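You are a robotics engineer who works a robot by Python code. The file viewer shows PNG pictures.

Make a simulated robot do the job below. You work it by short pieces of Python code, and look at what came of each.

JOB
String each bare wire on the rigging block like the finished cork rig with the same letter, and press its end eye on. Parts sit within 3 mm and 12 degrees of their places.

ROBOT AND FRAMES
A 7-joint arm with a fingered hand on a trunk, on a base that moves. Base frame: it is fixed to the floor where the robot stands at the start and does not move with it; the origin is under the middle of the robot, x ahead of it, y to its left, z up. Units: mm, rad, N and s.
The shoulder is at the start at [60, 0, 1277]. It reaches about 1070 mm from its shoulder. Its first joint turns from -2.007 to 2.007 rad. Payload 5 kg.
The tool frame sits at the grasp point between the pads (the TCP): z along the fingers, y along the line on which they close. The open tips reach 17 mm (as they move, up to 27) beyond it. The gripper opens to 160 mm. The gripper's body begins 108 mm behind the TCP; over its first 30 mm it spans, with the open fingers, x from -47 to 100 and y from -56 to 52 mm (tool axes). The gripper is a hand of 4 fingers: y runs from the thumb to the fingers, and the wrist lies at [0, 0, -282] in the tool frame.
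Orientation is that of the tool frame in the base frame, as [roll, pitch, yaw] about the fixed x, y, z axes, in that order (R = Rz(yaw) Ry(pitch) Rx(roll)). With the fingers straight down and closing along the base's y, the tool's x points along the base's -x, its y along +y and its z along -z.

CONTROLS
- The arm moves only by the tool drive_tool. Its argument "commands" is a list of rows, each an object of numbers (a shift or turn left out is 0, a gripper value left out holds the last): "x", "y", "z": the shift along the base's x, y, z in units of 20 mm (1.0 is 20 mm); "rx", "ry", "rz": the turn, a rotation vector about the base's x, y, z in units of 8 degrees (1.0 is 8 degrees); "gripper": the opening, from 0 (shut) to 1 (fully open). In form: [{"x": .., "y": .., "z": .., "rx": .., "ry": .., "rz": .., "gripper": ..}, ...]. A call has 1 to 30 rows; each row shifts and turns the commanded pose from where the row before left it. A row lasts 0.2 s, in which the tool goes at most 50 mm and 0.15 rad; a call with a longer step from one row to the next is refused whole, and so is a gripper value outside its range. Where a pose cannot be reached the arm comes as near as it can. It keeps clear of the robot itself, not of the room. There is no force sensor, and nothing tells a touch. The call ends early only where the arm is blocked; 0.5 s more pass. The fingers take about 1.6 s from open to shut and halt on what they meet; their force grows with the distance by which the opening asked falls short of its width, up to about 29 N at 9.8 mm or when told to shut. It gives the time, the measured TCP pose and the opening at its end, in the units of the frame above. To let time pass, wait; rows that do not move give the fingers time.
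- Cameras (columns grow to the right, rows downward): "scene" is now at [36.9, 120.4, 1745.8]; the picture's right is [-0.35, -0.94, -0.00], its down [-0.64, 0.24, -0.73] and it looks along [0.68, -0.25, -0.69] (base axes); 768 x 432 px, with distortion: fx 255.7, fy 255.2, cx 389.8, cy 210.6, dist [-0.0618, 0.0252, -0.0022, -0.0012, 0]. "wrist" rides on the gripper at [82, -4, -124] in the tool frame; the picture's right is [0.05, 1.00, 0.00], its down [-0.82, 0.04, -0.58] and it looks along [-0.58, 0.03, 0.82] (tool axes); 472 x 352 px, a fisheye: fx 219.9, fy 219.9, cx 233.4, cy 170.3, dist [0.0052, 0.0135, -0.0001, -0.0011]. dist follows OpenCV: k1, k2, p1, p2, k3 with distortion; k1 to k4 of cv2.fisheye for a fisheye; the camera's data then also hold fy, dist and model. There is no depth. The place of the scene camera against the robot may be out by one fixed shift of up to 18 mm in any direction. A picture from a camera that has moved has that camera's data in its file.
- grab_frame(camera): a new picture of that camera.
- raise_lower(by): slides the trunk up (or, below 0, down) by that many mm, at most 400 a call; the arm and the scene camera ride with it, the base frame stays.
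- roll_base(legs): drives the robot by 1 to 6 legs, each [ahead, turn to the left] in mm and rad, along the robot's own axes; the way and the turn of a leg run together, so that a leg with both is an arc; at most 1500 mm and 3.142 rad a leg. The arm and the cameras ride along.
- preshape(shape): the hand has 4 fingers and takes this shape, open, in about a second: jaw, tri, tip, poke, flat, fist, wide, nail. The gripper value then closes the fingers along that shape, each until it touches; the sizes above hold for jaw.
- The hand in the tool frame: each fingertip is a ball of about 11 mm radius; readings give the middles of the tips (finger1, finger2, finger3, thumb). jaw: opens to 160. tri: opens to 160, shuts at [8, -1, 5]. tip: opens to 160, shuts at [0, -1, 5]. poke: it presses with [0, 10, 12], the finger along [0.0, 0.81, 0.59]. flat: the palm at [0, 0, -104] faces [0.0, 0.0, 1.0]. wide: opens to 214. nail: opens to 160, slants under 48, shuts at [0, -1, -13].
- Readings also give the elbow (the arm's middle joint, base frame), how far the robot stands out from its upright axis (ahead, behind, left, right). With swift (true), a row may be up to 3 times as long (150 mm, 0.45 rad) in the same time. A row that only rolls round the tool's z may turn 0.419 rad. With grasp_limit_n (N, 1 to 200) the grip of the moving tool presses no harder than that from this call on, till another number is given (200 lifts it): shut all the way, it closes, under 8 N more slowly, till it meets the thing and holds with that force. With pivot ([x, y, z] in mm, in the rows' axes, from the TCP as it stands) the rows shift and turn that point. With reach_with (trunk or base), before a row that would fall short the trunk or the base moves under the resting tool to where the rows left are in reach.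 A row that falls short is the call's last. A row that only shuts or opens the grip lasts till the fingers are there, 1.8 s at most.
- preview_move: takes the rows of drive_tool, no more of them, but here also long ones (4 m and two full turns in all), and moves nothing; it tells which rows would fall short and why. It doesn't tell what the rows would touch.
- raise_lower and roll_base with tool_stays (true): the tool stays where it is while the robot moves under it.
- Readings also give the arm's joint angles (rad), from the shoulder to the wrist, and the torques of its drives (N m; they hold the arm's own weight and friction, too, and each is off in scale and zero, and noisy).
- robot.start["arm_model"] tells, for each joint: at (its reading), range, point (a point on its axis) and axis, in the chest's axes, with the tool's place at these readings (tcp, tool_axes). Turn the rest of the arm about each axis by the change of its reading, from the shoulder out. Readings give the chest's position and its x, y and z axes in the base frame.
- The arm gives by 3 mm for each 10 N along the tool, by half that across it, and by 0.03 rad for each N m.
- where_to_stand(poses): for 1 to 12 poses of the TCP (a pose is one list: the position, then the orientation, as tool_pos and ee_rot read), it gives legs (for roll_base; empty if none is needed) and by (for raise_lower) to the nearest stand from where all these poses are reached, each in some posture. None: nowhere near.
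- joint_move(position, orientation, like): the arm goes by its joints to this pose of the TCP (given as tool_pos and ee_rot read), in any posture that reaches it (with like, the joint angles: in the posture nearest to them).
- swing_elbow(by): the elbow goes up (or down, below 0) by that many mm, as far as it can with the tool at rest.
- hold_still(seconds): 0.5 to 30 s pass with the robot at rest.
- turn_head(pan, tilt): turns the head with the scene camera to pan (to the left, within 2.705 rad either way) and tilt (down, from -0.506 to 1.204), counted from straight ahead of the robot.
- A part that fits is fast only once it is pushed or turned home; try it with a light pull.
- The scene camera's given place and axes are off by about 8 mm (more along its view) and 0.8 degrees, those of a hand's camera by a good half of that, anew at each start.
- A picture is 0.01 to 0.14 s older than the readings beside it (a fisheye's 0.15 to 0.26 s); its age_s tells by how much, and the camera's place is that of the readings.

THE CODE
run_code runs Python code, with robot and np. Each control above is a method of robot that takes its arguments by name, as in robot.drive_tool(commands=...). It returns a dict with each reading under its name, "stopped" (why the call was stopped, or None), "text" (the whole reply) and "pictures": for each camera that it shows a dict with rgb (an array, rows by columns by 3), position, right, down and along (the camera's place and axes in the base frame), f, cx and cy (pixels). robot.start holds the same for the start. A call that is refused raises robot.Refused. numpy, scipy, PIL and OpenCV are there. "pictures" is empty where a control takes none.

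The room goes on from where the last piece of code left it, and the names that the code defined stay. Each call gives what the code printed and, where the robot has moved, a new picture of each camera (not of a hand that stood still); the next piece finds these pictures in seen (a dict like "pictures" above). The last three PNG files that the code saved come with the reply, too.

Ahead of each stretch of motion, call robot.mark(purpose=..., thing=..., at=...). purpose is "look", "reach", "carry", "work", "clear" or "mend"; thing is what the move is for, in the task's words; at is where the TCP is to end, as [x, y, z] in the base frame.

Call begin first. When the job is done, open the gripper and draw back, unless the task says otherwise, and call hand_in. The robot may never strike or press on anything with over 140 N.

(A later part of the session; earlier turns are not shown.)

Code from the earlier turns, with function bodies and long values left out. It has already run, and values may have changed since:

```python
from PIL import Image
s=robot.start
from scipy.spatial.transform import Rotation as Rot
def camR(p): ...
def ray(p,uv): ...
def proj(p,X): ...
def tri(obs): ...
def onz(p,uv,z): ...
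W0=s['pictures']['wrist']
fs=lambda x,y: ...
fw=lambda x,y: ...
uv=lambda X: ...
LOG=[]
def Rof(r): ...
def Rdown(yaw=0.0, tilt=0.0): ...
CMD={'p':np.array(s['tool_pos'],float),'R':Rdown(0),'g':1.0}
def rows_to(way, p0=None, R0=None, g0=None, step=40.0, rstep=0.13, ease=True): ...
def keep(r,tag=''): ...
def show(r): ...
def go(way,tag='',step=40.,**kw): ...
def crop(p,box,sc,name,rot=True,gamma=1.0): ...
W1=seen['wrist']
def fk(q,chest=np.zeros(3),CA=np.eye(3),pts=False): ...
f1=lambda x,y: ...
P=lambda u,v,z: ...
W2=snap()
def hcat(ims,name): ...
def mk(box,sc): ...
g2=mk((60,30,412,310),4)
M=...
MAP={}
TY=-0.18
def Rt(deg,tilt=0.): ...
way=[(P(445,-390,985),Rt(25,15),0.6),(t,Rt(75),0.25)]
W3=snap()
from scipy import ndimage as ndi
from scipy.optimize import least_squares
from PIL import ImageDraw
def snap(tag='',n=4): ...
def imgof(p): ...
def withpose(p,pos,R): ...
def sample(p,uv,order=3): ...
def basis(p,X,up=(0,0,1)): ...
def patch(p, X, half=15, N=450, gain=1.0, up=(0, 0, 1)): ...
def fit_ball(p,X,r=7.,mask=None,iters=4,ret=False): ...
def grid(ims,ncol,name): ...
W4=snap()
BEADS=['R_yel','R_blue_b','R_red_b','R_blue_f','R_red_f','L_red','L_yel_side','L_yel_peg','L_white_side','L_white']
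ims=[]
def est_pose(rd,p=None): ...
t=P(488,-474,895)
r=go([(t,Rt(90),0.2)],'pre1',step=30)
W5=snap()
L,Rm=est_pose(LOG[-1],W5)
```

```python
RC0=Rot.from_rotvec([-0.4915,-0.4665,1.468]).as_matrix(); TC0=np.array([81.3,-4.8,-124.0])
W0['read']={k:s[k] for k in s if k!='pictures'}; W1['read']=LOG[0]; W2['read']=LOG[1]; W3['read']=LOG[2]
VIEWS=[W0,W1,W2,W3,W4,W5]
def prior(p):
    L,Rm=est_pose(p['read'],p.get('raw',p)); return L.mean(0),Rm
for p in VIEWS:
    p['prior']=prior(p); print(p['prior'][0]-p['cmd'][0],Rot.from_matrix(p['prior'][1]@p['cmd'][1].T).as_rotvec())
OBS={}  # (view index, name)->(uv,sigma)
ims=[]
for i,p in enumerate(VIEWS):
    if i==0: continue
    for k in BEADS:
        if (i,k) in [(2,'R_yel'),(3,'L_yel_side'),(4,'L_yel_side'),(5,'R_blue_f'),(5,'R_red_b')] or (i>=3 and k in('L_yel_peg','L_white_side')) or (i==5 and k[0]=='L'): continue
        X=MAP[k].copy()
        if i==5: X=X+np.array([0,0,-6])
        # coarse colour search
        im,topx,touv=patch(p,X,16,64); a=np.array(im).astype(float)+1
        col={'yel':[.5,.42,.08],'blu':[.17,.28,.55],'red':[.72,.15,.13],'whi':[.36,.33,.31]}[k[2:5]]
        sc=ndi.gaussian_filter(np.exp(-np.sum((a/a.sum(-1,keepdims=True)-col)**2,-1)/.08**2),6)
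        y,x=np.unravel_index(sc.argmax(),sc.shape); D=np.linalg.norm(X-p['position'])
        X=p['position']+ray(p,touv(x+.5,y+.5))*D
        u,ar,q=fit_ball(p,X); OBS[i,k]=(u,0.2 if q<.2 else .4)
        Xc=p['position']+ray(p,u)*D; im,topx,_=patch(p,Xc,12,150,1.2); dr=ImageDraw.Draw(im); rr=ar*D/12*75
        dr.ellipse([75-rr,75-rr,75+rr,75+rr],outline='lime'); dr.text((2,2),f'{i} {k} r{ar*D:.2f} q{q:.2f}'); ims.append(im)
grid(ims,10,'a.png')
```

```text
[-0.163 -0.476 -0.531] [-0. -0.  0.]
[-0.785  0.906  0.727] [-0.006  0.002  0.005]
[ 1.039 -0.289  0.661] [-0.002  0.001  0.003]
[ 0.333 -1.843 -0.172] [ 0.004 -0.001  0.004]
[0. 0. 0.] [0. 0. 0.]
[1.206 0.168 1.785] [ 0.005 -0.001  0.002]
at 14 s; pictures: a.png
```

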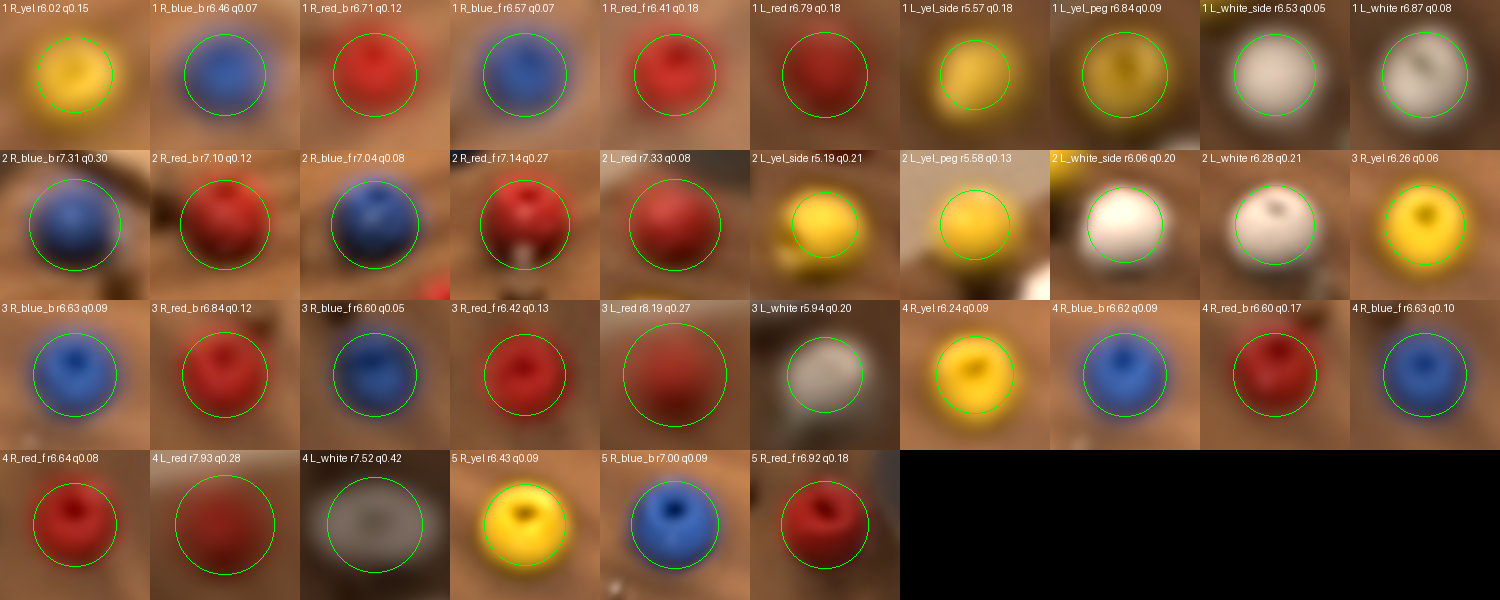

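```python
for k,(a,b) in M.items():
    for i,u in ((1,a),(2,b)):
        if (i,k) not in OBS or k[2:5] in('yel','whi'): OBS[i,k]=(np.array(u),0.4 if k in BEADS or k[0]=='w' or 'cork' in k else 0.6)
del OBS[2,'R_cork'],OBS[2,'R_yel'],OBS[3,'L_red'],OBS[4,'L_red'],OBS[4,'L_white'],OBS[3,'L_white']
f4=mk((0,0,472,352),3); f5=mk((60,20,360,260),4.5)
for k,c in {'R_cork':(1121,629),'wA_base':(755,407),'wB_base':(803,535),'L_red':(797,286),'L_white':(669,344),'L_disc':(654,319),'RbFR':(744,911),'RbBL':(1058,591),'RbFL':(690,673),'R_disc':(895,822),'L_cork':(870,240),'LbFR':(631,393),'labB':(1148,546),'eyeB':(1371,267),'sB_yel':(1346,306),'RbBR':(1144,774)}.items(): OBS[4,k]=(f4(*c),0.5)
for k,c in {'wB_base':(761,194),'RbFR':(412,902),'RbBL':(1247,424),'RbFL':(472,395),'R_disc':(801,795),'Rp5':(562,460),'Rp4':(783,624),'Rp2':(1020,797),'Rp1':(973,468),'R_red_b':(929,478),'R_brass_peg':(552,590),'R_brass_b':(1021,595),'R_brass_loose':(594,772)}.items(): OBS[5,k]=(f5(*c),0.5)
for k,c in {'labA':(655,270),'labB':(808,289),'L_cork':(587,273),'R_cork':(850,305),'wB_base':(735,381),'L_disc':(532,391),'R_disc':(871,410),'R_blue_f':(812,404),'R_blue_b':(876,374),'L_white':(563,387),'L_white_side':(543,363),'L_yel_side':(563,346),'L_yel_peg':(527,357)}.items(): OBS[0,k]=(np.array(fw(*c)),0.5)
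for k,c in {'labA':(441,493),'labB':(872,514),'eyeA':(392,80),'eyeB':(943,103),'sB_yel':(936,154)}.items(): OBS[1,k]=(np.array(f1(*c)),0.4)
for k,c in {'labA':(529,521),'labB':(930,540),'eyeA':(540,127),'eyeB':(951,140),'sB_yel':(949,185)}.items(): OBS[2,k]=(g2(*c),0.4)
MOUNT=np.zeros(6)
def campose(tp,tR,m=None):
    m=MOUNT if m is None else m
    return tp+tR@(TC0+m[:3]), tR@Rot.from_rotvec(m[3:]).as_matrix()@RC0
def BA(verbose=True,extra=None):
    global MOUNT
    cnt={}
    for (i,k) in OBS: cnt[k]=cnt.get(k,0)+1
    names=[k for k in cnt if cnt[k]>=2]; idx={k:j for j,k in enumerate(names)}
    vs=sorted({i for i,k in OBS}); nv=len(vs)
    for k in names:
        if k not in MAP: MAP[k]=tri([(VIEWS[i],OBS[i,kk][0]) for i,kk in OBS if kk==k])[0]
    by={i:[k for ii,k in OBS if ii==i and k in idx] for i in vs}
    UV={i:np.array([OBS[i,k][0] for k in by[i]]) for i in vs}; SG={i:np.array([OBS[i,k][1] for k in by[i]])[:,None] for i in vs}
    def unpack(x): return x[:6],x[6:6+6*nv].reshape(-1,6),x[6+6*nv:].reshape(-1,3)
    def cam(i,d,m):
        p=VIEWS[i]; tp=p['prior'][0]+d[:3]; tR=Rot.from_rotvec(d[3:]).as_matrix()@p['prior'][1]
        return withpose(p,*campose(tp,tR,m))
    def f(x):
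        m,D,X=unpack(x); out=[m[:3]/4.,m[3:]/0.006,(D[:,:3]/0.6).ravel(),(D[:,3:]/0.002).ravel()]
        for j,i in enumerate(vs):
            e=((proj(cam(i,D[j],m),X[[idx[k] for k in by[i]]]).reshape(-1,2)-UV[i])/SG[i]).ravel()
            out.append(np.sign(e)*np.sqrt(2*2.25*(np.sqrt(1+e*e/2.25)-1)))
        if extra: out.append(extra(m,{k:X[idx[k]] for k in names}))
        return np.concatenate(out)
    x0=np.r_[MOUNT,np.zeros(6*nv),np.array([MAP[k] for k in names]).ravel()]
    sc=np.r_[[1,1,1,.003,.003,.003]*(nv+1),np.ones(3*len(names))]
    o=least_squares(f,x0,x_scale=sc,method='lm'); m,D,X=unpack(o.x); MOUNT=m.copy()
    sd=np.sqrt(np.diag(np.linalg.inv(o.jac.T@o.jac)))
    for k in names: MAP[k]=X[idx[k]].copy()
    for j,i in enumerate(vs):
        c=cam(i,D[j],m); p=VIEWS[i]
        if 'raw' not in p: p['raw']={k:p[k] for k in ('position','right','down','along')}
        for k in ('position','right','down','along'): p[k]=c[k]
        e=proj(p,X[[idx[k] for k in by[i]]]).reshape(-1,2)-UV[i]
        if verbose: print(i,D[j],'rms',np.sqrt((e**2).mean()).round(2),[(k,e[n].round(1)) for n,k in enumerate(by[i]) if np.linalg.norm(e[n])>1.0])
    print('mount',m,'sd',sd[:6],'cost',2*o.cost,'n',len(o.fun)-len(o.x))
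    return names
names=BA()
for k in names: print(f'{k:14s}',uv(MAP[k]).round(1))
```

```text
0 [ 0.108  0.32   0.201  0.001 -0.002  0.002] rms 0.22 []
1 [-0.008  0.199 -0.244  0.002  0.    -0.001] rms 0.22 []
2 [-0.198 -0.486 -0.369  0.001  0.001 -0.001] rms 0.15 []
3 [ 0.069 -0.16  -0.269 -0.     0.    -0.001] rms 0.12 []
4 [ 0.663  0.199  0.851 -0.    -0.003  0.001] rms 0.3 []
5 [-0.634 -0.073 -0.171 -0.001  0.     0.   ] rms 0.22 []
mount [ 3.001 -1.226 -5.7   -0.002  0.005 -0.01 ] sd [1.149 0.95  1.716 0.002 0.002 0.003] cost 78.97413905068208 n 152
R_yel          [ 613.9 -484.4  837.1]
R_blue_b       [ 603.4 -517.   835.9]
R_red_b        [ 570.8 -439.8  834.2]
R_blue_f       [ 530.4 -451.5  834.4]
R_red_f        [ 499.1 -447.1  834. ]
L_red          [ 602.3 -111.1  834.6]
L_yel_side     [ 561.1 -137.1  836.3]
L_yel_peg      [ 527.4 -105.2  842.6]
L_white_side   [ 526.5 -125.6  836.2]
L_white        [ 489.5 -168.9  834.9]
L_cork         [ 644.  -141.7  893.8]
L_disc         [ 482.5 -129.7  831.2]
L_brass        [ 546.9 -191.3  836.4]
L_eye1         [ 577.7 -185.1  843.7]
L_eye2         [ 605.8 -178.2  834.5]
Lp1            [ 577.2 -104.9  830.8]
Lp2            [ 578.8 -144.8  830.8]
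Lp3            [ 529.2 -145.2  829.3]
Lp4            [ 529.9 -186.   829.4]
Lp5            [ 477.6 -107.   829.8]
Lp6            [ 478.5 -147.1  830. ]
Lp7            [ 480.2 -186.4  829. ]
Lp3top         [ 527.4 -146.1  842. ]
R_cork         [ 649.3 -472.9  896.3]
R_brass_b      [ 585.3 -474.2  844.6]
R_disc         [ 536.4 -515.4  839.1]
R_brass_peg    [ 486.1 -477.2  844.8]
R_brass_loose  [ 496.8 -512.1  837.5]
Rp1            [ 584.5 -434.3  831.5]
Rp2            [ 586.2 -514.6  830.8]
Rp3            [ 533.3 -435.2  831.6]
Rp4            [ 535.4 -475.7  830.4]
Rp5            [ 484.9 -436.9  829.7]
Rp6            [ 485.7 -515.   831.7]
LbFL           [453.4 -84.4 825.2]
LbFR           [ 456.3 -207.4  826.1]
RbFL           [ 460.8 -417.6  825.9]
RbFR           [ 463.4 -538.9  827. ]
RbBL           [ 677.2 -414.4  828.4]
wA_base        [ 530.7 -260.5  847. ]
wB_base        [ 532.8 -360.8  847.1]
wA_top         [ 530.5 -260.8 1029.4]
wB_top         [ 532.1 -359.8 1028.5]
labB           [ 742.6 -411.2  848.6]
eyeB           [ 772.2 -409.9 1053.9]
sB_yel         [ 771.3 -410.2 1030.7]
labA           [ 740.1 -200.7  847.5]
eyeA           [ 770.5 -199.2 1053.5]
at 14 s; pictures: none, as the robot has not moved
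```

```python
def toolcam(p):
    # the same picture, with the camera posed in the tool frame
    q=withpose(p,*campose(np.zeros(3),np.eye(3))); q['spl']=p.get('spl') or [ndi.spline_filter(imgof(p)[...,c],3) for c in range(3)]; p['spl']=q['spl']; return q
def circ(p,X,r,n=48):
    d,D,e1,e2=basis(p,np.array(X,float)); a=np.linspace(0,2*np.pi,n)
    return np.array(X)+r*(np.cos(a)[:,None]*e1+np.sin(a)[:,None]*e2)
def poly(im,topx,Q,col='lime'): ImageDraw.Draw(im).line([tuple(x) for x in topx(Q)],fill=col)
UPT=(0,0,-1)
ims=[]
for p,tips in ((W5,[[0,26,6],[0,-28.7,4]]),(W4,[[0,30,6],[0,-32.8,4]])):
    q=toolcam(p); im,topx,_=patch(q,[0,-1,5],55,800,1.4,up=UPT)
    for t in tips: poly(im,topx,circ(q,t,11))
    ims.append(im)
grid(ims,2,'a.png')
```

```text
at 14 s; pictures: a.png
```

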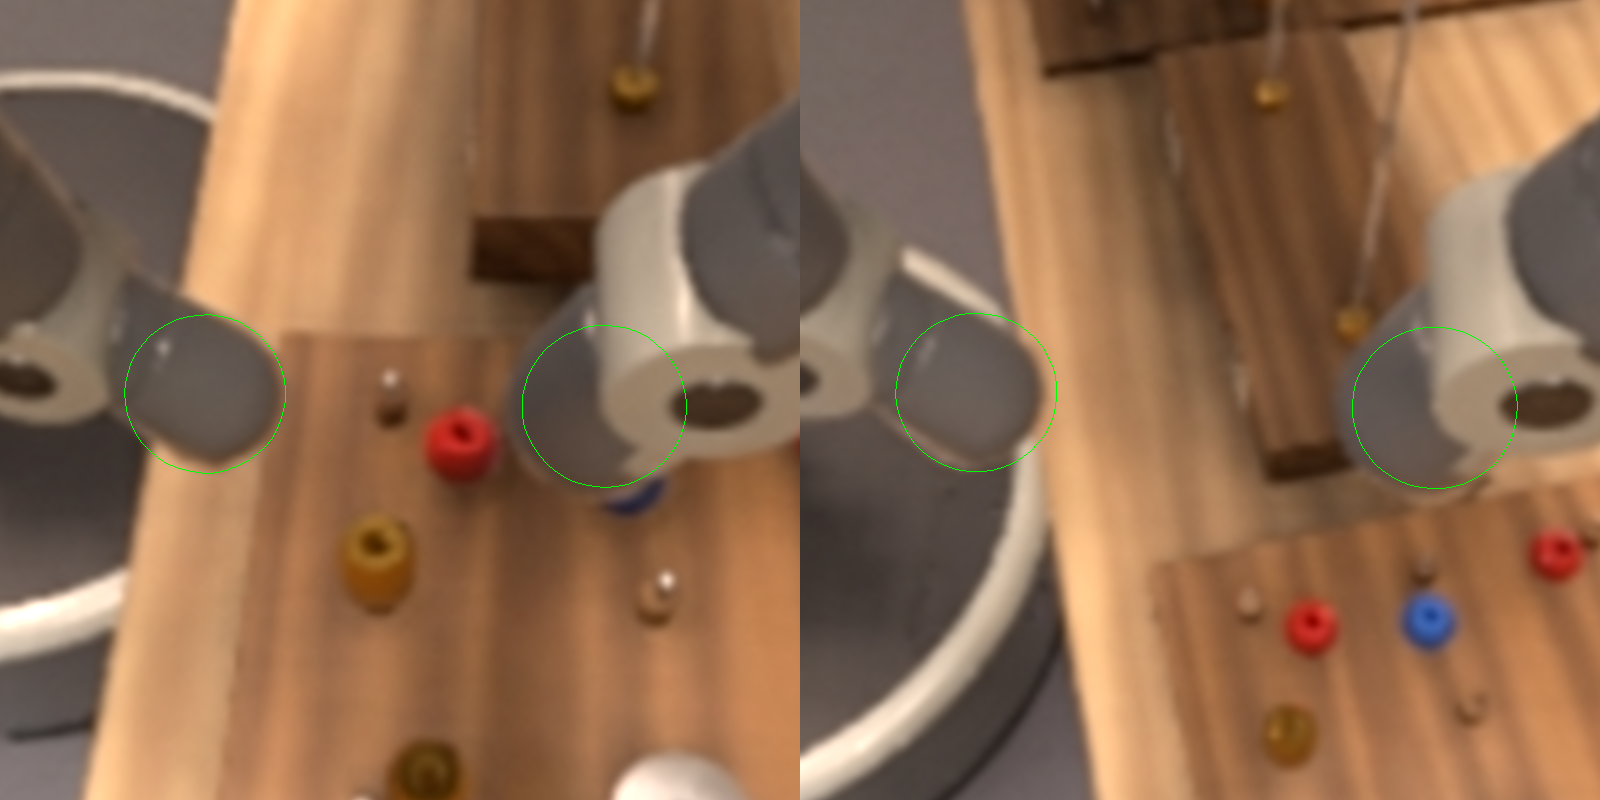

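```python
def toolpose(p):
    Rc=camR(p); tR=Rc@(Rot.from_rotvec(MOUNT[3:]).as_matrix()@RC0).T
    return p['position']-tR@(TC0+MOUNT[:3]),tR
OFF=toolpose(W5)[0]-W5['cmd'][0]; print(OFF)   # true - commanded
PIN=np.array([0,0.3,5.])
def tcp_for(X,R,pin=None): return np.array(X)-R@(PIN if pin is None else pin)-OFF
def look(tag='',n=4):
    p=snap(tag,n); p['raw']={k:p[k] for k in ('position','right','down','along')}
    L,Rm=est_pose(p['read'],p); p['meas']=(L.mean(0),Rm)
    p['prior']=(0.5*L.mean(0)+0.5*(CMD['p']+OFF),Rm)
    pos,R=campose(*p['prior']); p['position']=pos; p['right'],p['down'],p['along']=R.T
    VIEWS.append(p); print('view',len(VIEWS)-1,'meas-cmd',L.mean(0)-CMD['p'],Rot.from_matrix(Rm@CMD['R'].T).as_rotvec())
    return p
t=tcp_for(MAP['R_brass_peg'],Rt(90))
r=go([(t+[0,0,18],Rt(90),0.15,30),(t,None,None,10)],'at brass1'); p=look(); print(r['fingertips'])
q=toolcam(p); im,topx,_=patch(q,PIN,30,800,1.4,up=UPT); poly(im,topx,circ(q,PIN,6)); 
im2,topx,_=patch(W2,MAP['R_brass_peg'],20,800,1.3)
grid([im,im2],2,'a.png')
```

```text
[0.573 0.095 1.614]
t 15.6 pos [386.3, -559.9, 849.7] cmd [ 386.89  -560.576  848.217] rot [-3.141, 0.003, -1.752] gap 24.1 stopped None pics []
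log 5
view 6 meas-cmd [ 0.255 -0.445  0.764] [ 0.003 -0.002 -0.001]
[[30.2, 124.0, -15.7], [-0.1, 23.5, 5.5], [-30.0, 121.9, -11.2], [-0.4, -24.2, 3.8]]
at 16 s; pictures: scene, wrist, a.png
```

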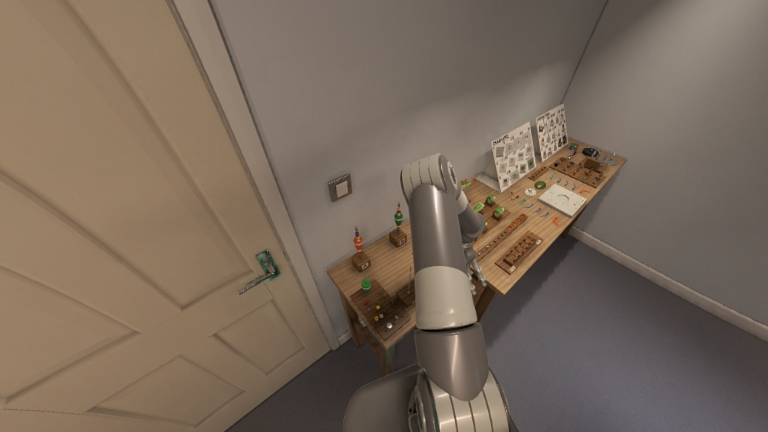

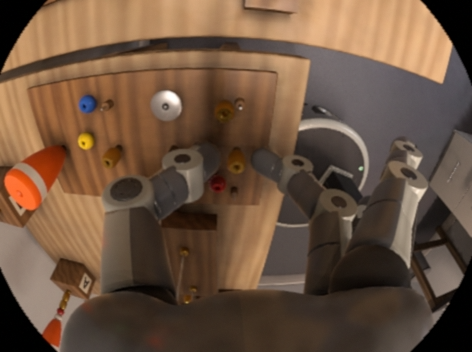

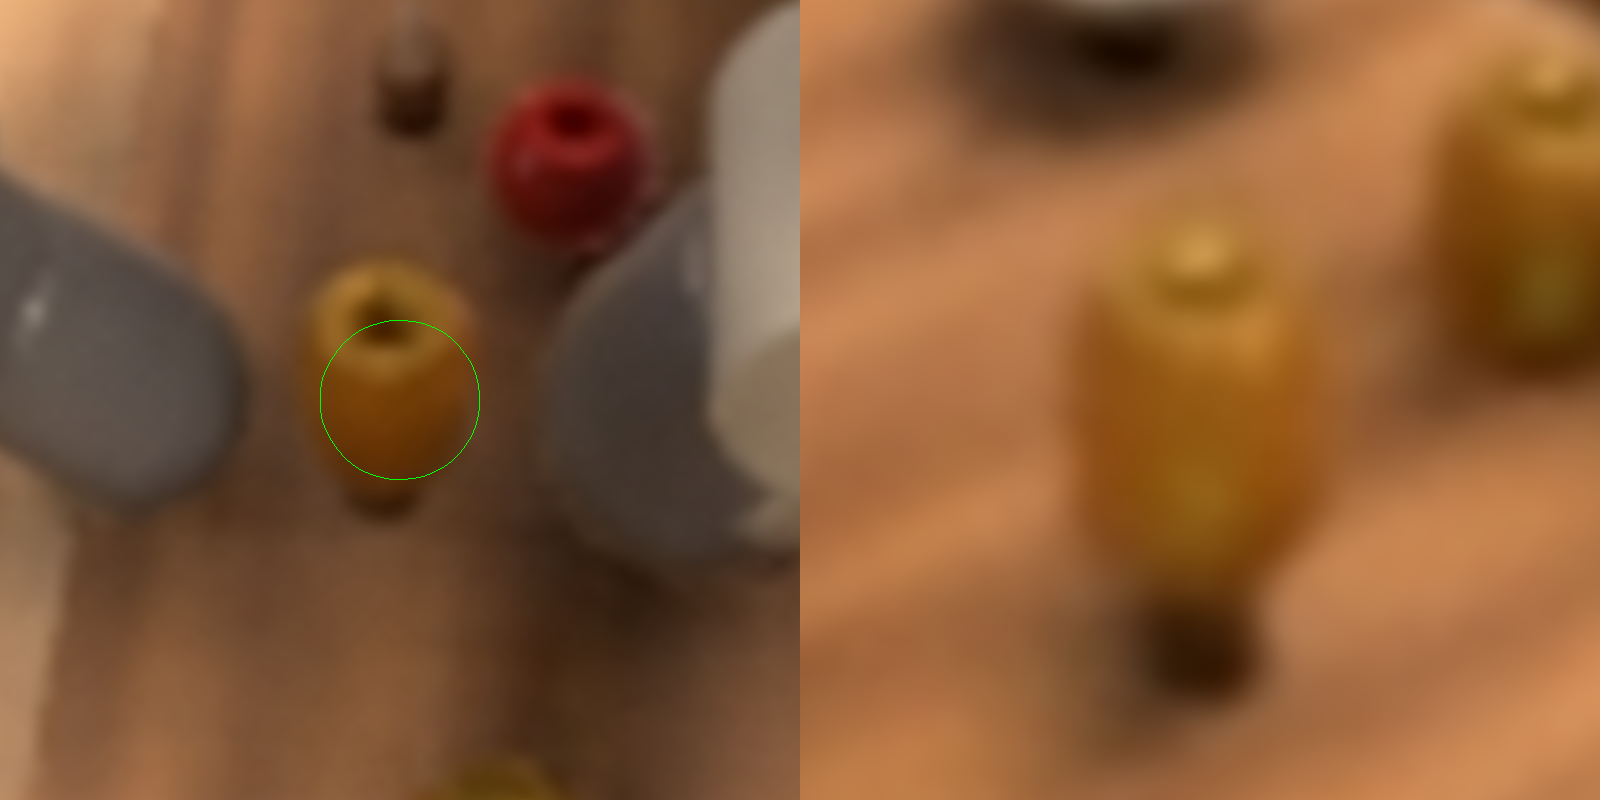

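```python
def dark_spot(p,X,rad=3.2,iters=3,up=(0,0,1)):
    # centroid of a dark hole near X
    X=np.array(X,float)
    for it in range(iters):
        im,topx,touv=patch(p,X,rad*1.3,40,up=up); a=np.array(im).astype(float).sum(-1)
        g=(np.arange(40)+.5); rr=np.hypot(g[None]-20,g[:,None]-20)/20*1.3
        ring=np.percentile(a[(rr>.85)&(rr<1.15)],30); lo=a[rr<.8].min()
        w=np.clip(lo+0.75*(ring-lo)-a,0,None)*(rr<1)
        if w.sum()<=0: return None,0
        u=touv((w*g[None]).sum()/w.sum(),(w*g[:,None]).sum()/w.sum())
        X=p['position']+ray(p,u)*np.linalg.norm(X-p['position'])
    return u,(ring-lo)/ring
def ring_pts(c,a,r,n=40):
    a=np.array(a,float)/np.linalg.norm(a); b=np.cross(a,[1,0,0] if abs(a[0])<.9 else [0,1,0]); b/=np.linalg.norm(b); e=np.cross(a,b)
    t=np.linspace(0,2*np.pi,n); return np.array(c)+r*(np.cos(t)[:,None]*b+np.sin(t)[:,None]*e)
PROF={'brass':[(-9,4.2),(-7.5,5.4),(-5,6.2),(-2,6.5),(2,6.5),(5,6.2),(7.5,5.4),(9,4.2)],
      'bead':[(z,np.sqrt(49-z*z)) for z in np.linspace(-6.6,6.6,15)]}
from scipy.spatial import ConvexHull
def draw_part(im,topx,kind,c,a,col='lime',hole=2.0):
    a=np.array(a,float)/np.linalg.norm(a); pr=PROF[kind]
    Q=topx(np.vstack([ring_pts(c+a*z,a,r) for z,r in pr])); h=ConvexHull(Q).vertices
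    ImageDraw.Draw(im).line([tuple(x) for x in Q[np.r_[h,h[0]]]],fill=col)
    poly(im,topx,ring_pts(c+a*pr[-1][0],a,hole),col)
i=6
for k in ['R_yel','R_blue_b','R_red_f']:
    u,ar,qq=fit_ball(p,MAP[k]); OBS[i,k]=(u,0.2); print(k,u-proj(p,MAP[k]),ar*np.linalg.norm(MAP[k]-p['position']),qq)
ims=[]
for k,dz in [('R_brass_peg',9),('R_brass_b',9),('R_brass_loose',9),('R_disc',1.5),('R_cork',0)]:
    for i in (3,4,5,6):
        pp=VIEWS[i]; X=MAP[k]+[0,0,dz]
        u,con=dark_spot(pp,X)
        im,topx,_=patch(pp,MAP[k],15,300,1.4)
        if 'brass' in k: draw_part(im,topx,'brass',MAP[k],[0,0,1])
        if u is not None:
            x,y=topx(pp['position']+ray(pp,u)*100)[0]; ImageDraw.Draw(im).ellipse([x-2,y-2,x+2,y+2],fill='cyan'); ImageDraw.Draw(im).text((2,2),f'{i} {k} {con:.2f}')
            if con>.15: OBS[i,k+'_h']=(u,0.25)
        ims.append(im)
grid([ims[j+4*k] for j in range(4) for k in range(5)],5,'a.png')
```

```text
R_yel [1.44  0.754] 6.360804423850914 0.1399816538089081
R_blue_b [1.667 0.79 ] 7.0364036013762 0.07445509677842825
R_red_f [ 0.522 -0.57 ] 7.122982599132541 0.4430736622781879
at 16 s; pictures: a.png
```

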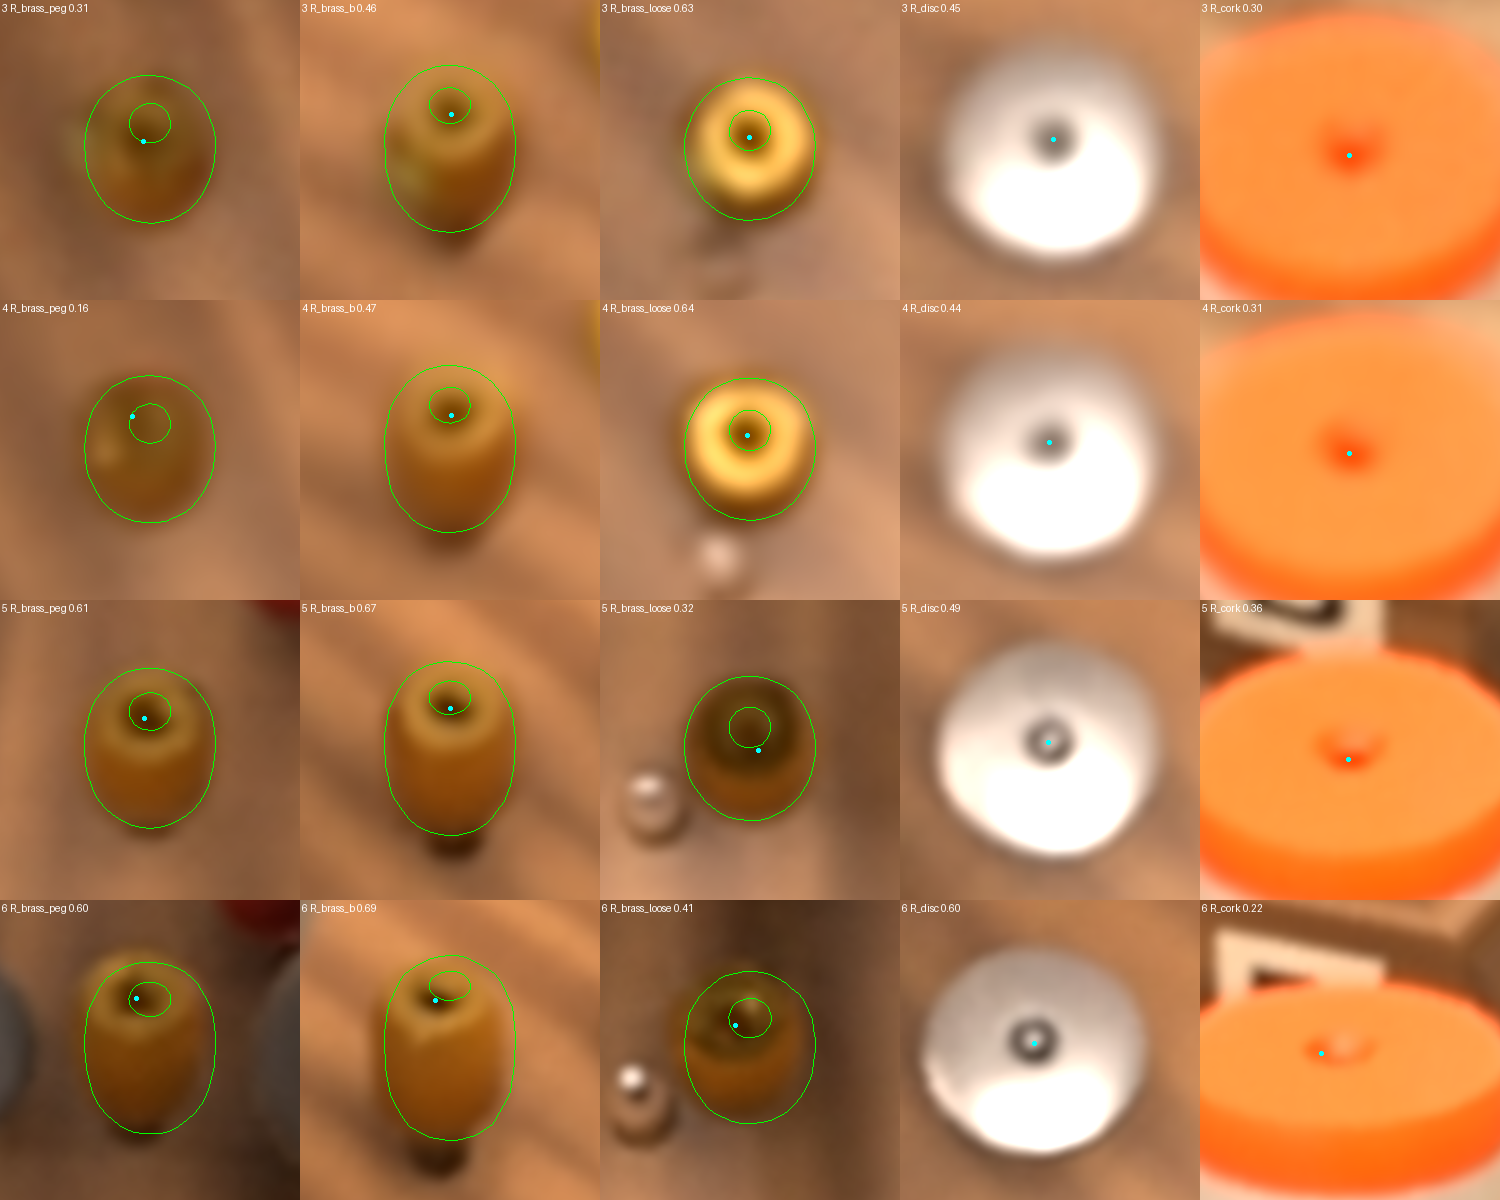

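```python
def hull_pts(p,kind,c,a,scale=1.,n=64,up=(0,0,1),frame=None):
    d,D,e1,e2=frame if frame is not None else basis(p,c,up)
    a=np.array(a,float)/np.linalg.norm(a)
    Y=np.vstack([ring_pts(c+a*z*scale,a,r*scale,73) for z,r in PROF[kind]])-p['position']; Y=Y*(D/(Y@d))[:,None]
    Q=np.c_[Y@e1,Y@e2]; ang=np.arange(n)*2*np.pi/n; N=np.c_[np.cos(ang),np.sin(ang)]
    h=Q@N.T; w=np.exp((h-h.max(0))/0.02); w/=w.sum(0)
    return w.T@Q,N,h.max(0)
def edges(p,frame,Q,N,w):
    d,D,e1,e2=frame; t=np.linspace(-w,w,41)
    S=Q[:,None,:]+N[:,None,:]*t[None,:,None]
    X=p['position']+d*D+S[...,:1]*e1+S[...,1:]*e2
    c=sample(p,proj(p,X.reshape(-1,3))).reshape(len(Q),len(t),3)
    ci=c[:,:5].mean(1); co=c[:,-5:].mean(1); u=ci/np.linalg.norm(ci,axis=1)[:,None]
    n=co-u*(co*u).sum(1)[:,None]; con=np.linalg.norm(n,axis=1)
    f=(c*n[:,None]).sum(-1)/np.maximum(con,1e-6)[:,None]**2
    e=np.zeros(len(Q))
    for j in range(len(Q)):
        k=np.where((f[j,:-1]<.5)&(f[j,1:]>=.5))[0]
        if len(k)==0: con[j]=0; continue
        if len(k)>1: con[j]*=.3
        k=k[np.argmin(np.abs(k-20))]; e[j]=t[k]+(t[1]-t[0])*(.5-f[j,k])/(f[j,k+1]-f[j,k])
    return e,con
def fit_part(p,kind,c,a=(0,0,1),tilt=0.,up=(0,0,1),skip=None,iters=4,grow=True):
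    # returns centre (same range), axis, outline growth in mm, median residual in mm
    c=np.array(c,float); a=np.array(a,float); a/=np.linalg.norm(a); a0=a.copy(); g=0.
    for it in range(iters):
        fr=basis(p,c,up); d,D,e1,e2=fr; px=D/220
        Q,N,h=hull_pts(p,kind,c,a,frame=fr); Q=Q+g*N
        e,con=edges(p,fr,Q,N,px*(4 if it==0 else 2.8))
        w0=np.clip((con-3)/20,0,1)
        if skip is not None: w0=w0*(~skip(np.degrees(np.arctan2(N[:,1],N[:,0]))))
        cols=[N[:,0],N[:,1],np.ones(len(N))]; pri=[1e-3,1e-3,1e-3 if grow else 100]; x0=[0,0,-g]
        if tilt:
            b1=np.cross(a,d); b1/=np.linalg.norm(b1); b2=np.cross(a,b1)
            for b in (b1,b2):
                cols.append((hull_pts(p,kind,c,a+0.02*b,frame=fr)[2]-h)/0.02); pri.append(0.5/tilt); x0.append((a0-a)@b)
        A=np.array(cols).T; W=w0.copy(); pri=np.array(pri)
        for k in range(8):
            x=np.linalg.lstsq(np.vstack([A*W[:,None],np.diag(pri)]),np.r_[e*W,pri*x0],rcond=None)[0]; res=e-A@x
            W=w0/np.sqrt(1+(res/(0.25*px))**2)
        c=c+x[0]*e1+x[1]*e2; g+=x[2]
        if tilt: a=a+x[3]*b1+x[4]*b2; a/=np.linalg.norm(a)
    ok=w0>.3
    pts=p['position']+d*D+(Q+e[:,None]*N)[:,:1]*e1+(Q+e[:,None]*N)[:,1:]*e2
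    return dict(c=c,a=a,g=g,q=float(np.median(np.abs(res[ok]))/px) if ok.sum()>10 else 9,n=int(ok.sum()),pts=pts[ok],uv=proj(p,c))
def dots(im,topx,Q,col='cyan',r=1):
    dr=ImageDraw.Draw(im)
    for x,y in topx(Q): dr.ellipse([x-r,y-r,x+r,y+r],fill=col)
for k in list(OBS):
    if k[1].endswith('_h'): del OBS[k]
ims=[]
for i in (1,2,3,4,5,6):
    pp=VIEWS[i]
    for k in ['R_yel','R_blue_b','R_red_b','R_blue_f','R_red_f','R_brass_peg','R_brass_b','R_brass_loose']:
        kind='brass' if 'brass' in k else 'bead'
        o=fit_part(pp,kind,MAP[k]); im,topx,_=patch(pp,o['c'],12,200,1.3); draw_part(im,topx,kind,o['c'],o['a'])
        if o['n']: dots(im,topx,o['pts'])
        ImageDraw.Draw(im).text((2,2),f"{i} {k} g{o['g']:.2f} q{o['q']:.2f} n{o['n']}"); ims.append(im)
        if o['q']<.25 and o['n']>=36 and abs(o['g'])<1: OBS[i,k]=(o['uv'],0.15 if o['q']<.13 else .3)
grid(ims,8,'a.png')
```

```text
at 16 s; pictures: a.png
```

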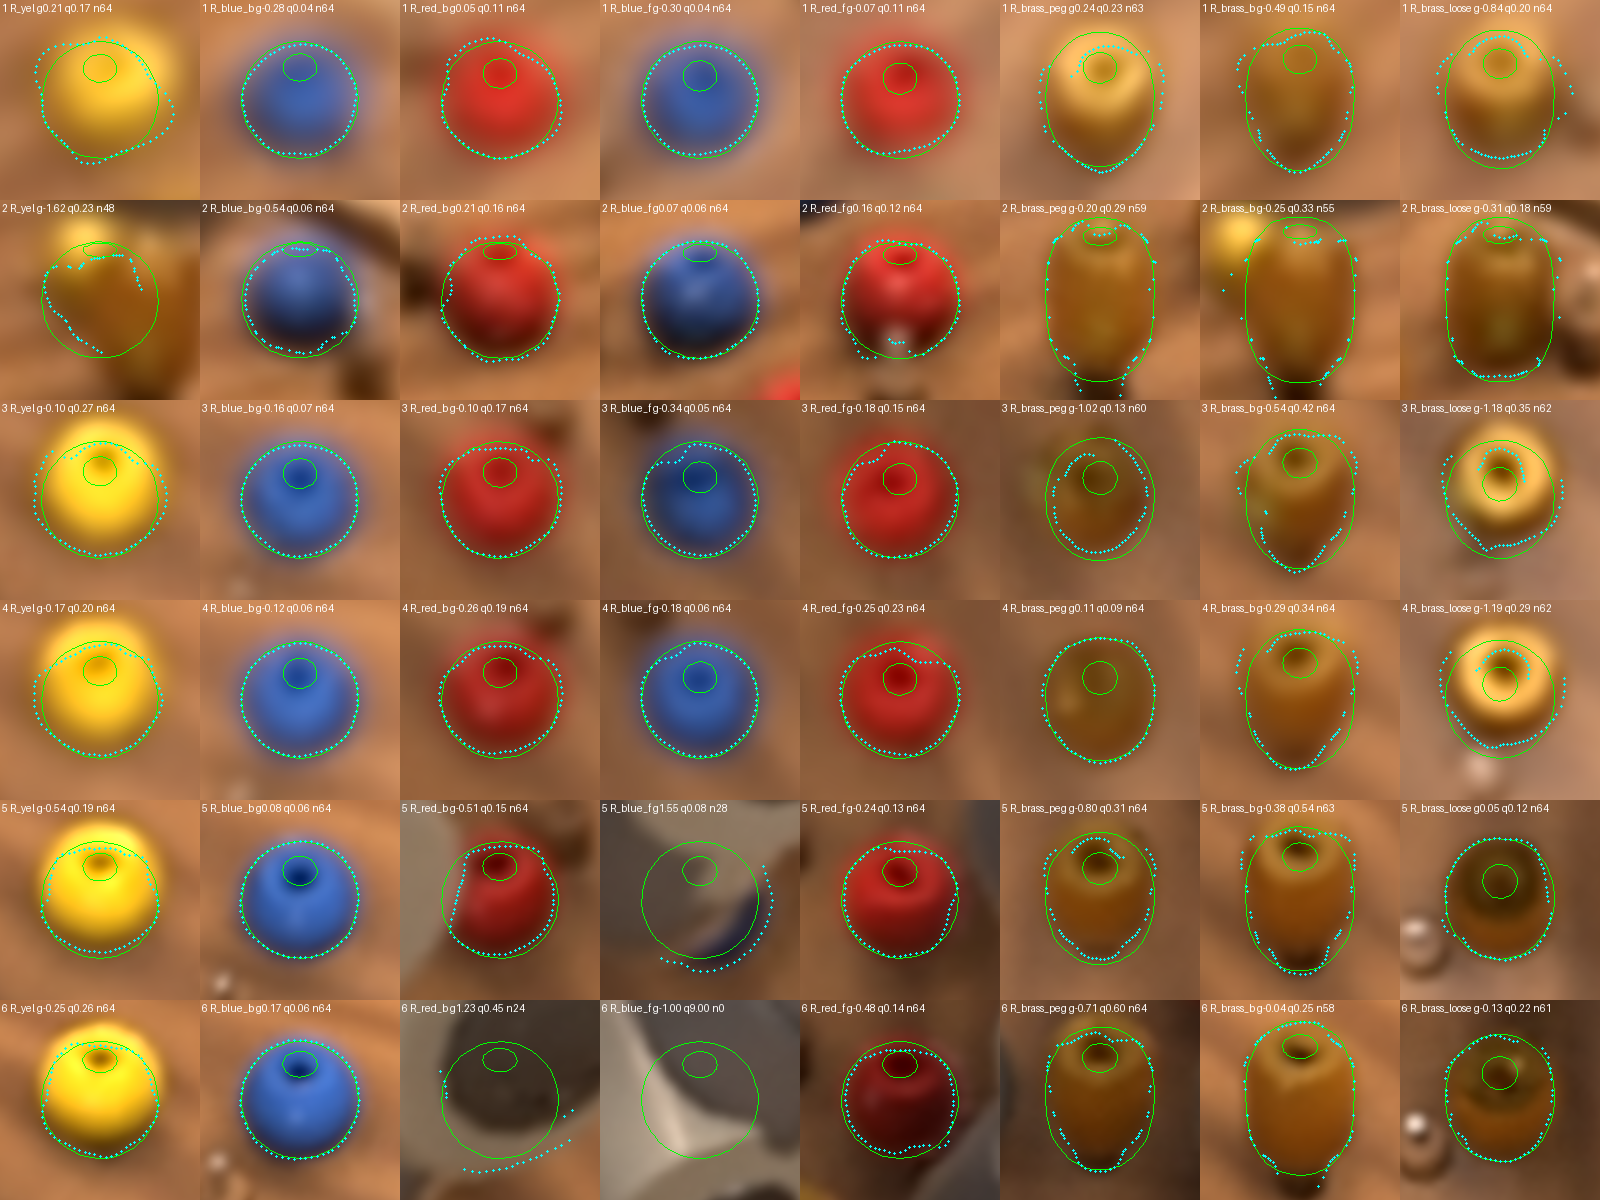

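```python
from scipy.special import erf
YCC=np.array([[.299,.587,.114],[-.169,-.331,.5],[.5,-.419,-.081]])
def edges(p,frame,Q,N,w,sig=(0.8,1.25,1.25)):
    d,D,e1,e2=frame; px=D/220; wi=3.0*px; m=w-2.0*px
    t=np.linspace(-wi-0.3*m,wi+0.3*m,49)
    S=Q[:,None,:]+N[:,None,:]*t[None,:,None]
    X=p['position']+d*D+S[...,:1]*e1+S[...,1:]*e2
    c=sample(p,proj(p,X.reshape(-1,3))).reshape(len(Q),len(t),3)@YCC.T
    es=np.linspace(-m-.5*px,m+.5*px,41); cost=np.zeros((len(Q),len(es))); step=np.zeros((len(Q),len(es)))
    for k,e in enumerate(es):
        for ch in range(3):
            sg=sig[ch]*px; z=(t-e)/sg; H=.5*(1+erf(z/2**.5)); ramp=(-z*(1-H)+np.exp(-z*z/2)/2.5066)
            A=np.c_[np.ones_like(t),H,ramp]; Ar=np.vstack([A,[0,0,1.5]])
            x=np.linalg.pinv(Ar)[:,:-1]@c[:,:,ch].T
            cost[:,k]+=(((A@x).T-c[:,:,ch])**2).sum(1)+(1.5*x[2])**2; step[:,k]+=x[1]**2
    k=cost.argmin(1); j=np.arange(len(Q)); kk=np.clip(k,1,len(es)-2)
    a,b,cc=cost[j,kk-1],cost[j,kk],cost[j,kk+1]
    e=es[kk]+(es[1]-es[0])*np.clip(.5*(a-cc)/np.maximum(a+cc-2*b,1e-9),-1,1)
    con=np.sqrt(step[j,k])*(k==kk)/(1+np.sqrt(b/len(t))/4)
    return e,con*1.3
ims=[]
for i in (1,2,3,4,5,6):
    pp=VIEWS[i]
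    for k in ['R_yel','R_blue_b','R_red_b','R_blue_f','R_red_f','R_brass_peg','R_brass_b','R_brass_loose']:
        kind='brass' if 'brass' in k else 'bead'
        o=fit_part(pp,kind,MAP[k]); im,topx,_=patch(pp,o['c'],12,200,1.3); draw_part(im,topx,kind,o['c'],o['a'])
        if o['n']: dots(im,topx,o['pts'])
        ImageDraw.Draw(im).text((2,2),f"{i} {k} g{o['g']:.2f} q{o['q']:.2f} n{o['n']}"); ims.append(im)
        if o['q']<.25 and o['n']>=36 and abs(o['g'])<1: OBS[i,k]=(o['uv'],0.15 if o['q']<.13 else .3)
        elif i>2: OBS.pop((i,k),None)
grid(ims,8,'a.png')
```

```text
at 16 s; pictures: a.png
```

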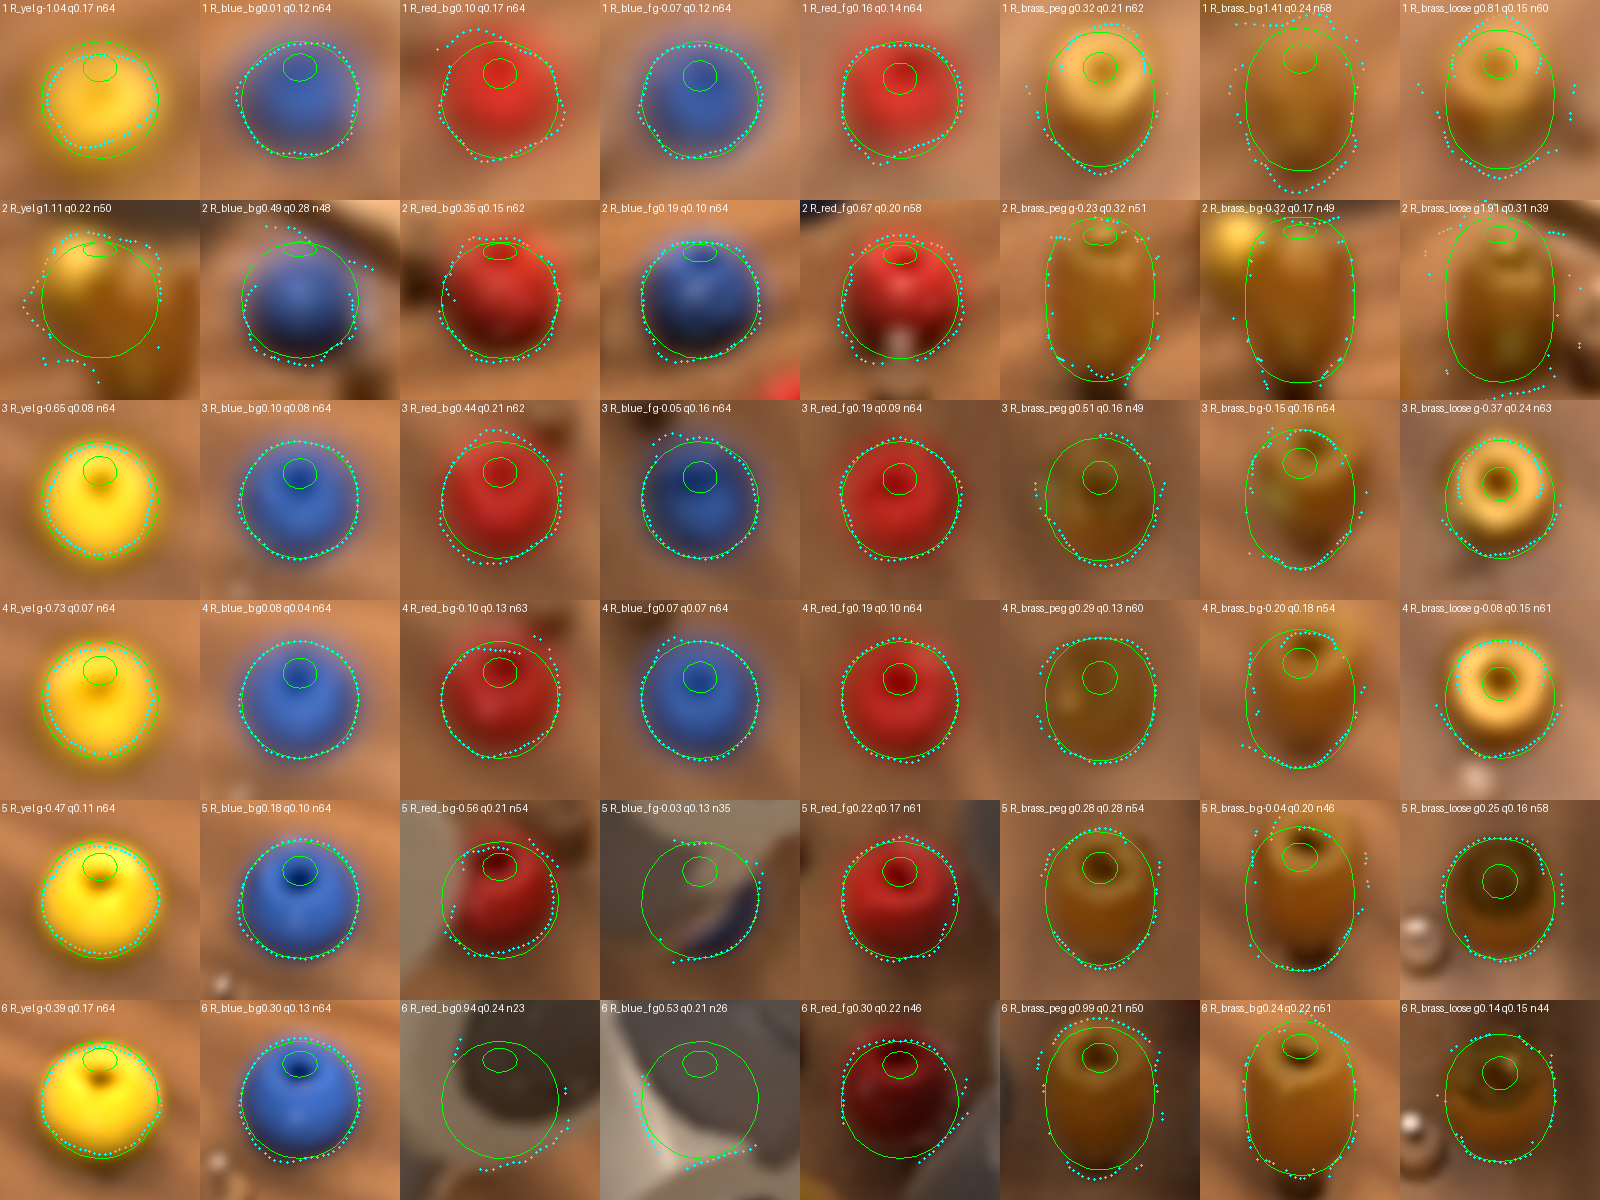

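```python
for k in [(2,'R_yel'),(5,'R_red_b'),(3,'R_brass_b'),(4,'R_brass_b'),(1,'R_brass_b')]: OBS.pop(k,None)
OBS[5,'R_red_b']=(f5(929,478),0.5)
for k in OBS:
    if 'brass' in k[1] or k[1]=='R_yel': OBS[k]=(OBS[k][0],max(OBS[k][1],0.45))
for i in (3,4,5,6):
    u,con=dark_spot(VIEWS[i],MAP['R_disc']+[0,0,1.5]); OBS[i,'R_disc_h']=(u,0.2)
fp=lambda x,y:np.array([x,y],float)
def extra(m,X):
    zb=[X[k][2] for k in ['R_blue_b','R_red_b','R_blue_f','R_red_f','L_white','L_red']]
    zc=[X[k][2] for k in ['LbFL','LbFR','RbFL','RbFR','RbBL']]
    return np.r_[(np.array(zb)-np.mean(zb))/0.4,(np.array(zc)-np.mean(zc))/0.4,(X['wA_top']-X['wA_base'])[:2]/.7,(X['wB_top']-X['wB_base'])[:2]/.7,(X['wA_top'][2]-X['wB_top'][2])/.5,(X['wA_base'][2]-X['wB_base'][2])/.3,(X['R_brass_peg'][2]-X['R_brass_b'][2])/.3]
names=BA(extra=extra)
for k in names:
    if k[1]=='_' or k[0]=='w' or k[1]=='b': print(f'{k:14s}',uv(MAP[k]).round(1))
def intool(p,X): tp,tR=toolpose(p); return tR.T@(np.array(X)-tp)
print('brass in tool',intool(p,MAP['R_brass_peg']), toolpose(p)[0]-p['cmd'][0])
```

```text
0 [ 0.013  0.246  0.141  0.    -0.001  0.002] rms 0.23 []
1 [ 0.016 -0.02  -0.06   0.001  0.001  0.001] rms 0.2 []
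2 [-0.131 -0.37  -0.601  0.     0.002 -0.   ] rms 0.18 []
3 [ 0.046  0.219 -0.265  0.001  0.001 -0.002] rms 0.18 []
4 [ 0.605  0.343  0.655 -0.    -0.003  0.002] rms 0.28 []
5 [-0.894  0.241 -0.303 -0.     0.001  0.   ] rms 0.49 [('R_brass_b', array([-1.9,  1.1])), ('R_red_b', array([ 1. , -0.2]))]
6 [ 0.345 -0.659  0.433  0.     0.001 -0.001] rms 0.44 [('R_brass_b', array([ 1. , -0.9]))]
mount [ 3.578 -1.812 -6.198 -0.005  0.004 -0.01 ] sd [0.954 0.836 1.595 0.002 0.002 0.003] cost 123.05446955991746 n 191
R_yel          [ 614.8 -483.8  834.6]
R_blue_b       [ 604.1 -516.9  834.1]
R_red_b        [ 570.3 -439.7  833.8]
R_blue_f       [ 530.3 -451.5  834. ]
R_red_f        [ 499.  -447.1  833.5]
L_red          [ 602.3 -110.   834. ]
L_yel_side     [ 560.8 -136.3  836. ]
L_yel_peg      [ 526.9 -104.5  842.3]
L_white_side   [ 526.1 -124.8  836. ]
L_white        [ 489.4 -167.9  834. ]
L_cork         [ 644.  -140.9  893.6]
L_disc         [ 481.9 -129.1  831. ]
L_brass        [ 546.6 -190.7  836. ]
L_eye1         [ 577.6 -184.4  843.3]
L_eye2         [ 605.7 -177.5  834.1]
R_cork         [ 649.6 -473.   895.8]
R_brass_b      [ 584.7 -474.7  843.9]
R_disc         [ 536.3 -515.6  838.4]
R_brass_peg    [ 485.6 -477.1  843.9]
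R_brass_loose  [ 496.2 -512.1  835.6]
LbFL           [452.1 -84.8 826.1]
LbFR           [ 455.6 -207.3  826.1]
RbFL           [ 460.4 -417.7  826.1]
RbFR           [ 463.  -539.1  826.2]
RbBL           [ 678.5 -414.   826.3]
wA_base        [ 530.4 -260.3  846.7]
wB_base        [ 532.5 -360.6  846.8]
wA_top         [ 530.5 -260.6 1029.1]
wB_top         [ 532.3 -360.2 1028.6]
R_disc_h       [ 536.  -515.7  841.7]
brass in tool [-0.903  1.132  5.991] [ 0.759 -0.833  1.622]
at 16 s; pictures: none, as the robot has not moved
```

```python
PROF['tip11']=[(z,np.sqrt(max(121-z*z,.01))) for z in np.linspace(-11,11,41)]
PROF['tip13']=[(z,np.sqrt(max(169-z*z,.01))) for z in np.linspace(-13,13,41)]
ims=[]
for i,gap in ((4,40),(5,32),(6,24)):
    q=toolcam(VIEWS[i]); im,topx,_=patch(q,[0,0,5],45,750,1.6,up=UPT)
    poly(im,topx,circ(q,[0,11+gap/2,6],11)); poly(im,topx,circ(q,[0,-13-gap/2,4],13)); ims.append(im.crop((0,200,750,550)))
q=toolcam(W1)
im,topx,_=patch(q,[0,-93,4],25,350,1.6,up=UPT); poly(im,topx,circ(q,[0,-93,4],13)); im2,topx,_=patch(toolcam(W0),[0,91,6],45,350,1.6,up=UPT)
for x in (-30,0,30): poly(im2,topx,circ(q,[x,91,6],11))
o=Image.new('RGB',(750,350)); o.paste(im2,(0,0)); o.paste(im,(400,0)); ims.append(o)
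grid(ims,2,'a.png')
```

```text
at 16 s; pictures: a.png
```

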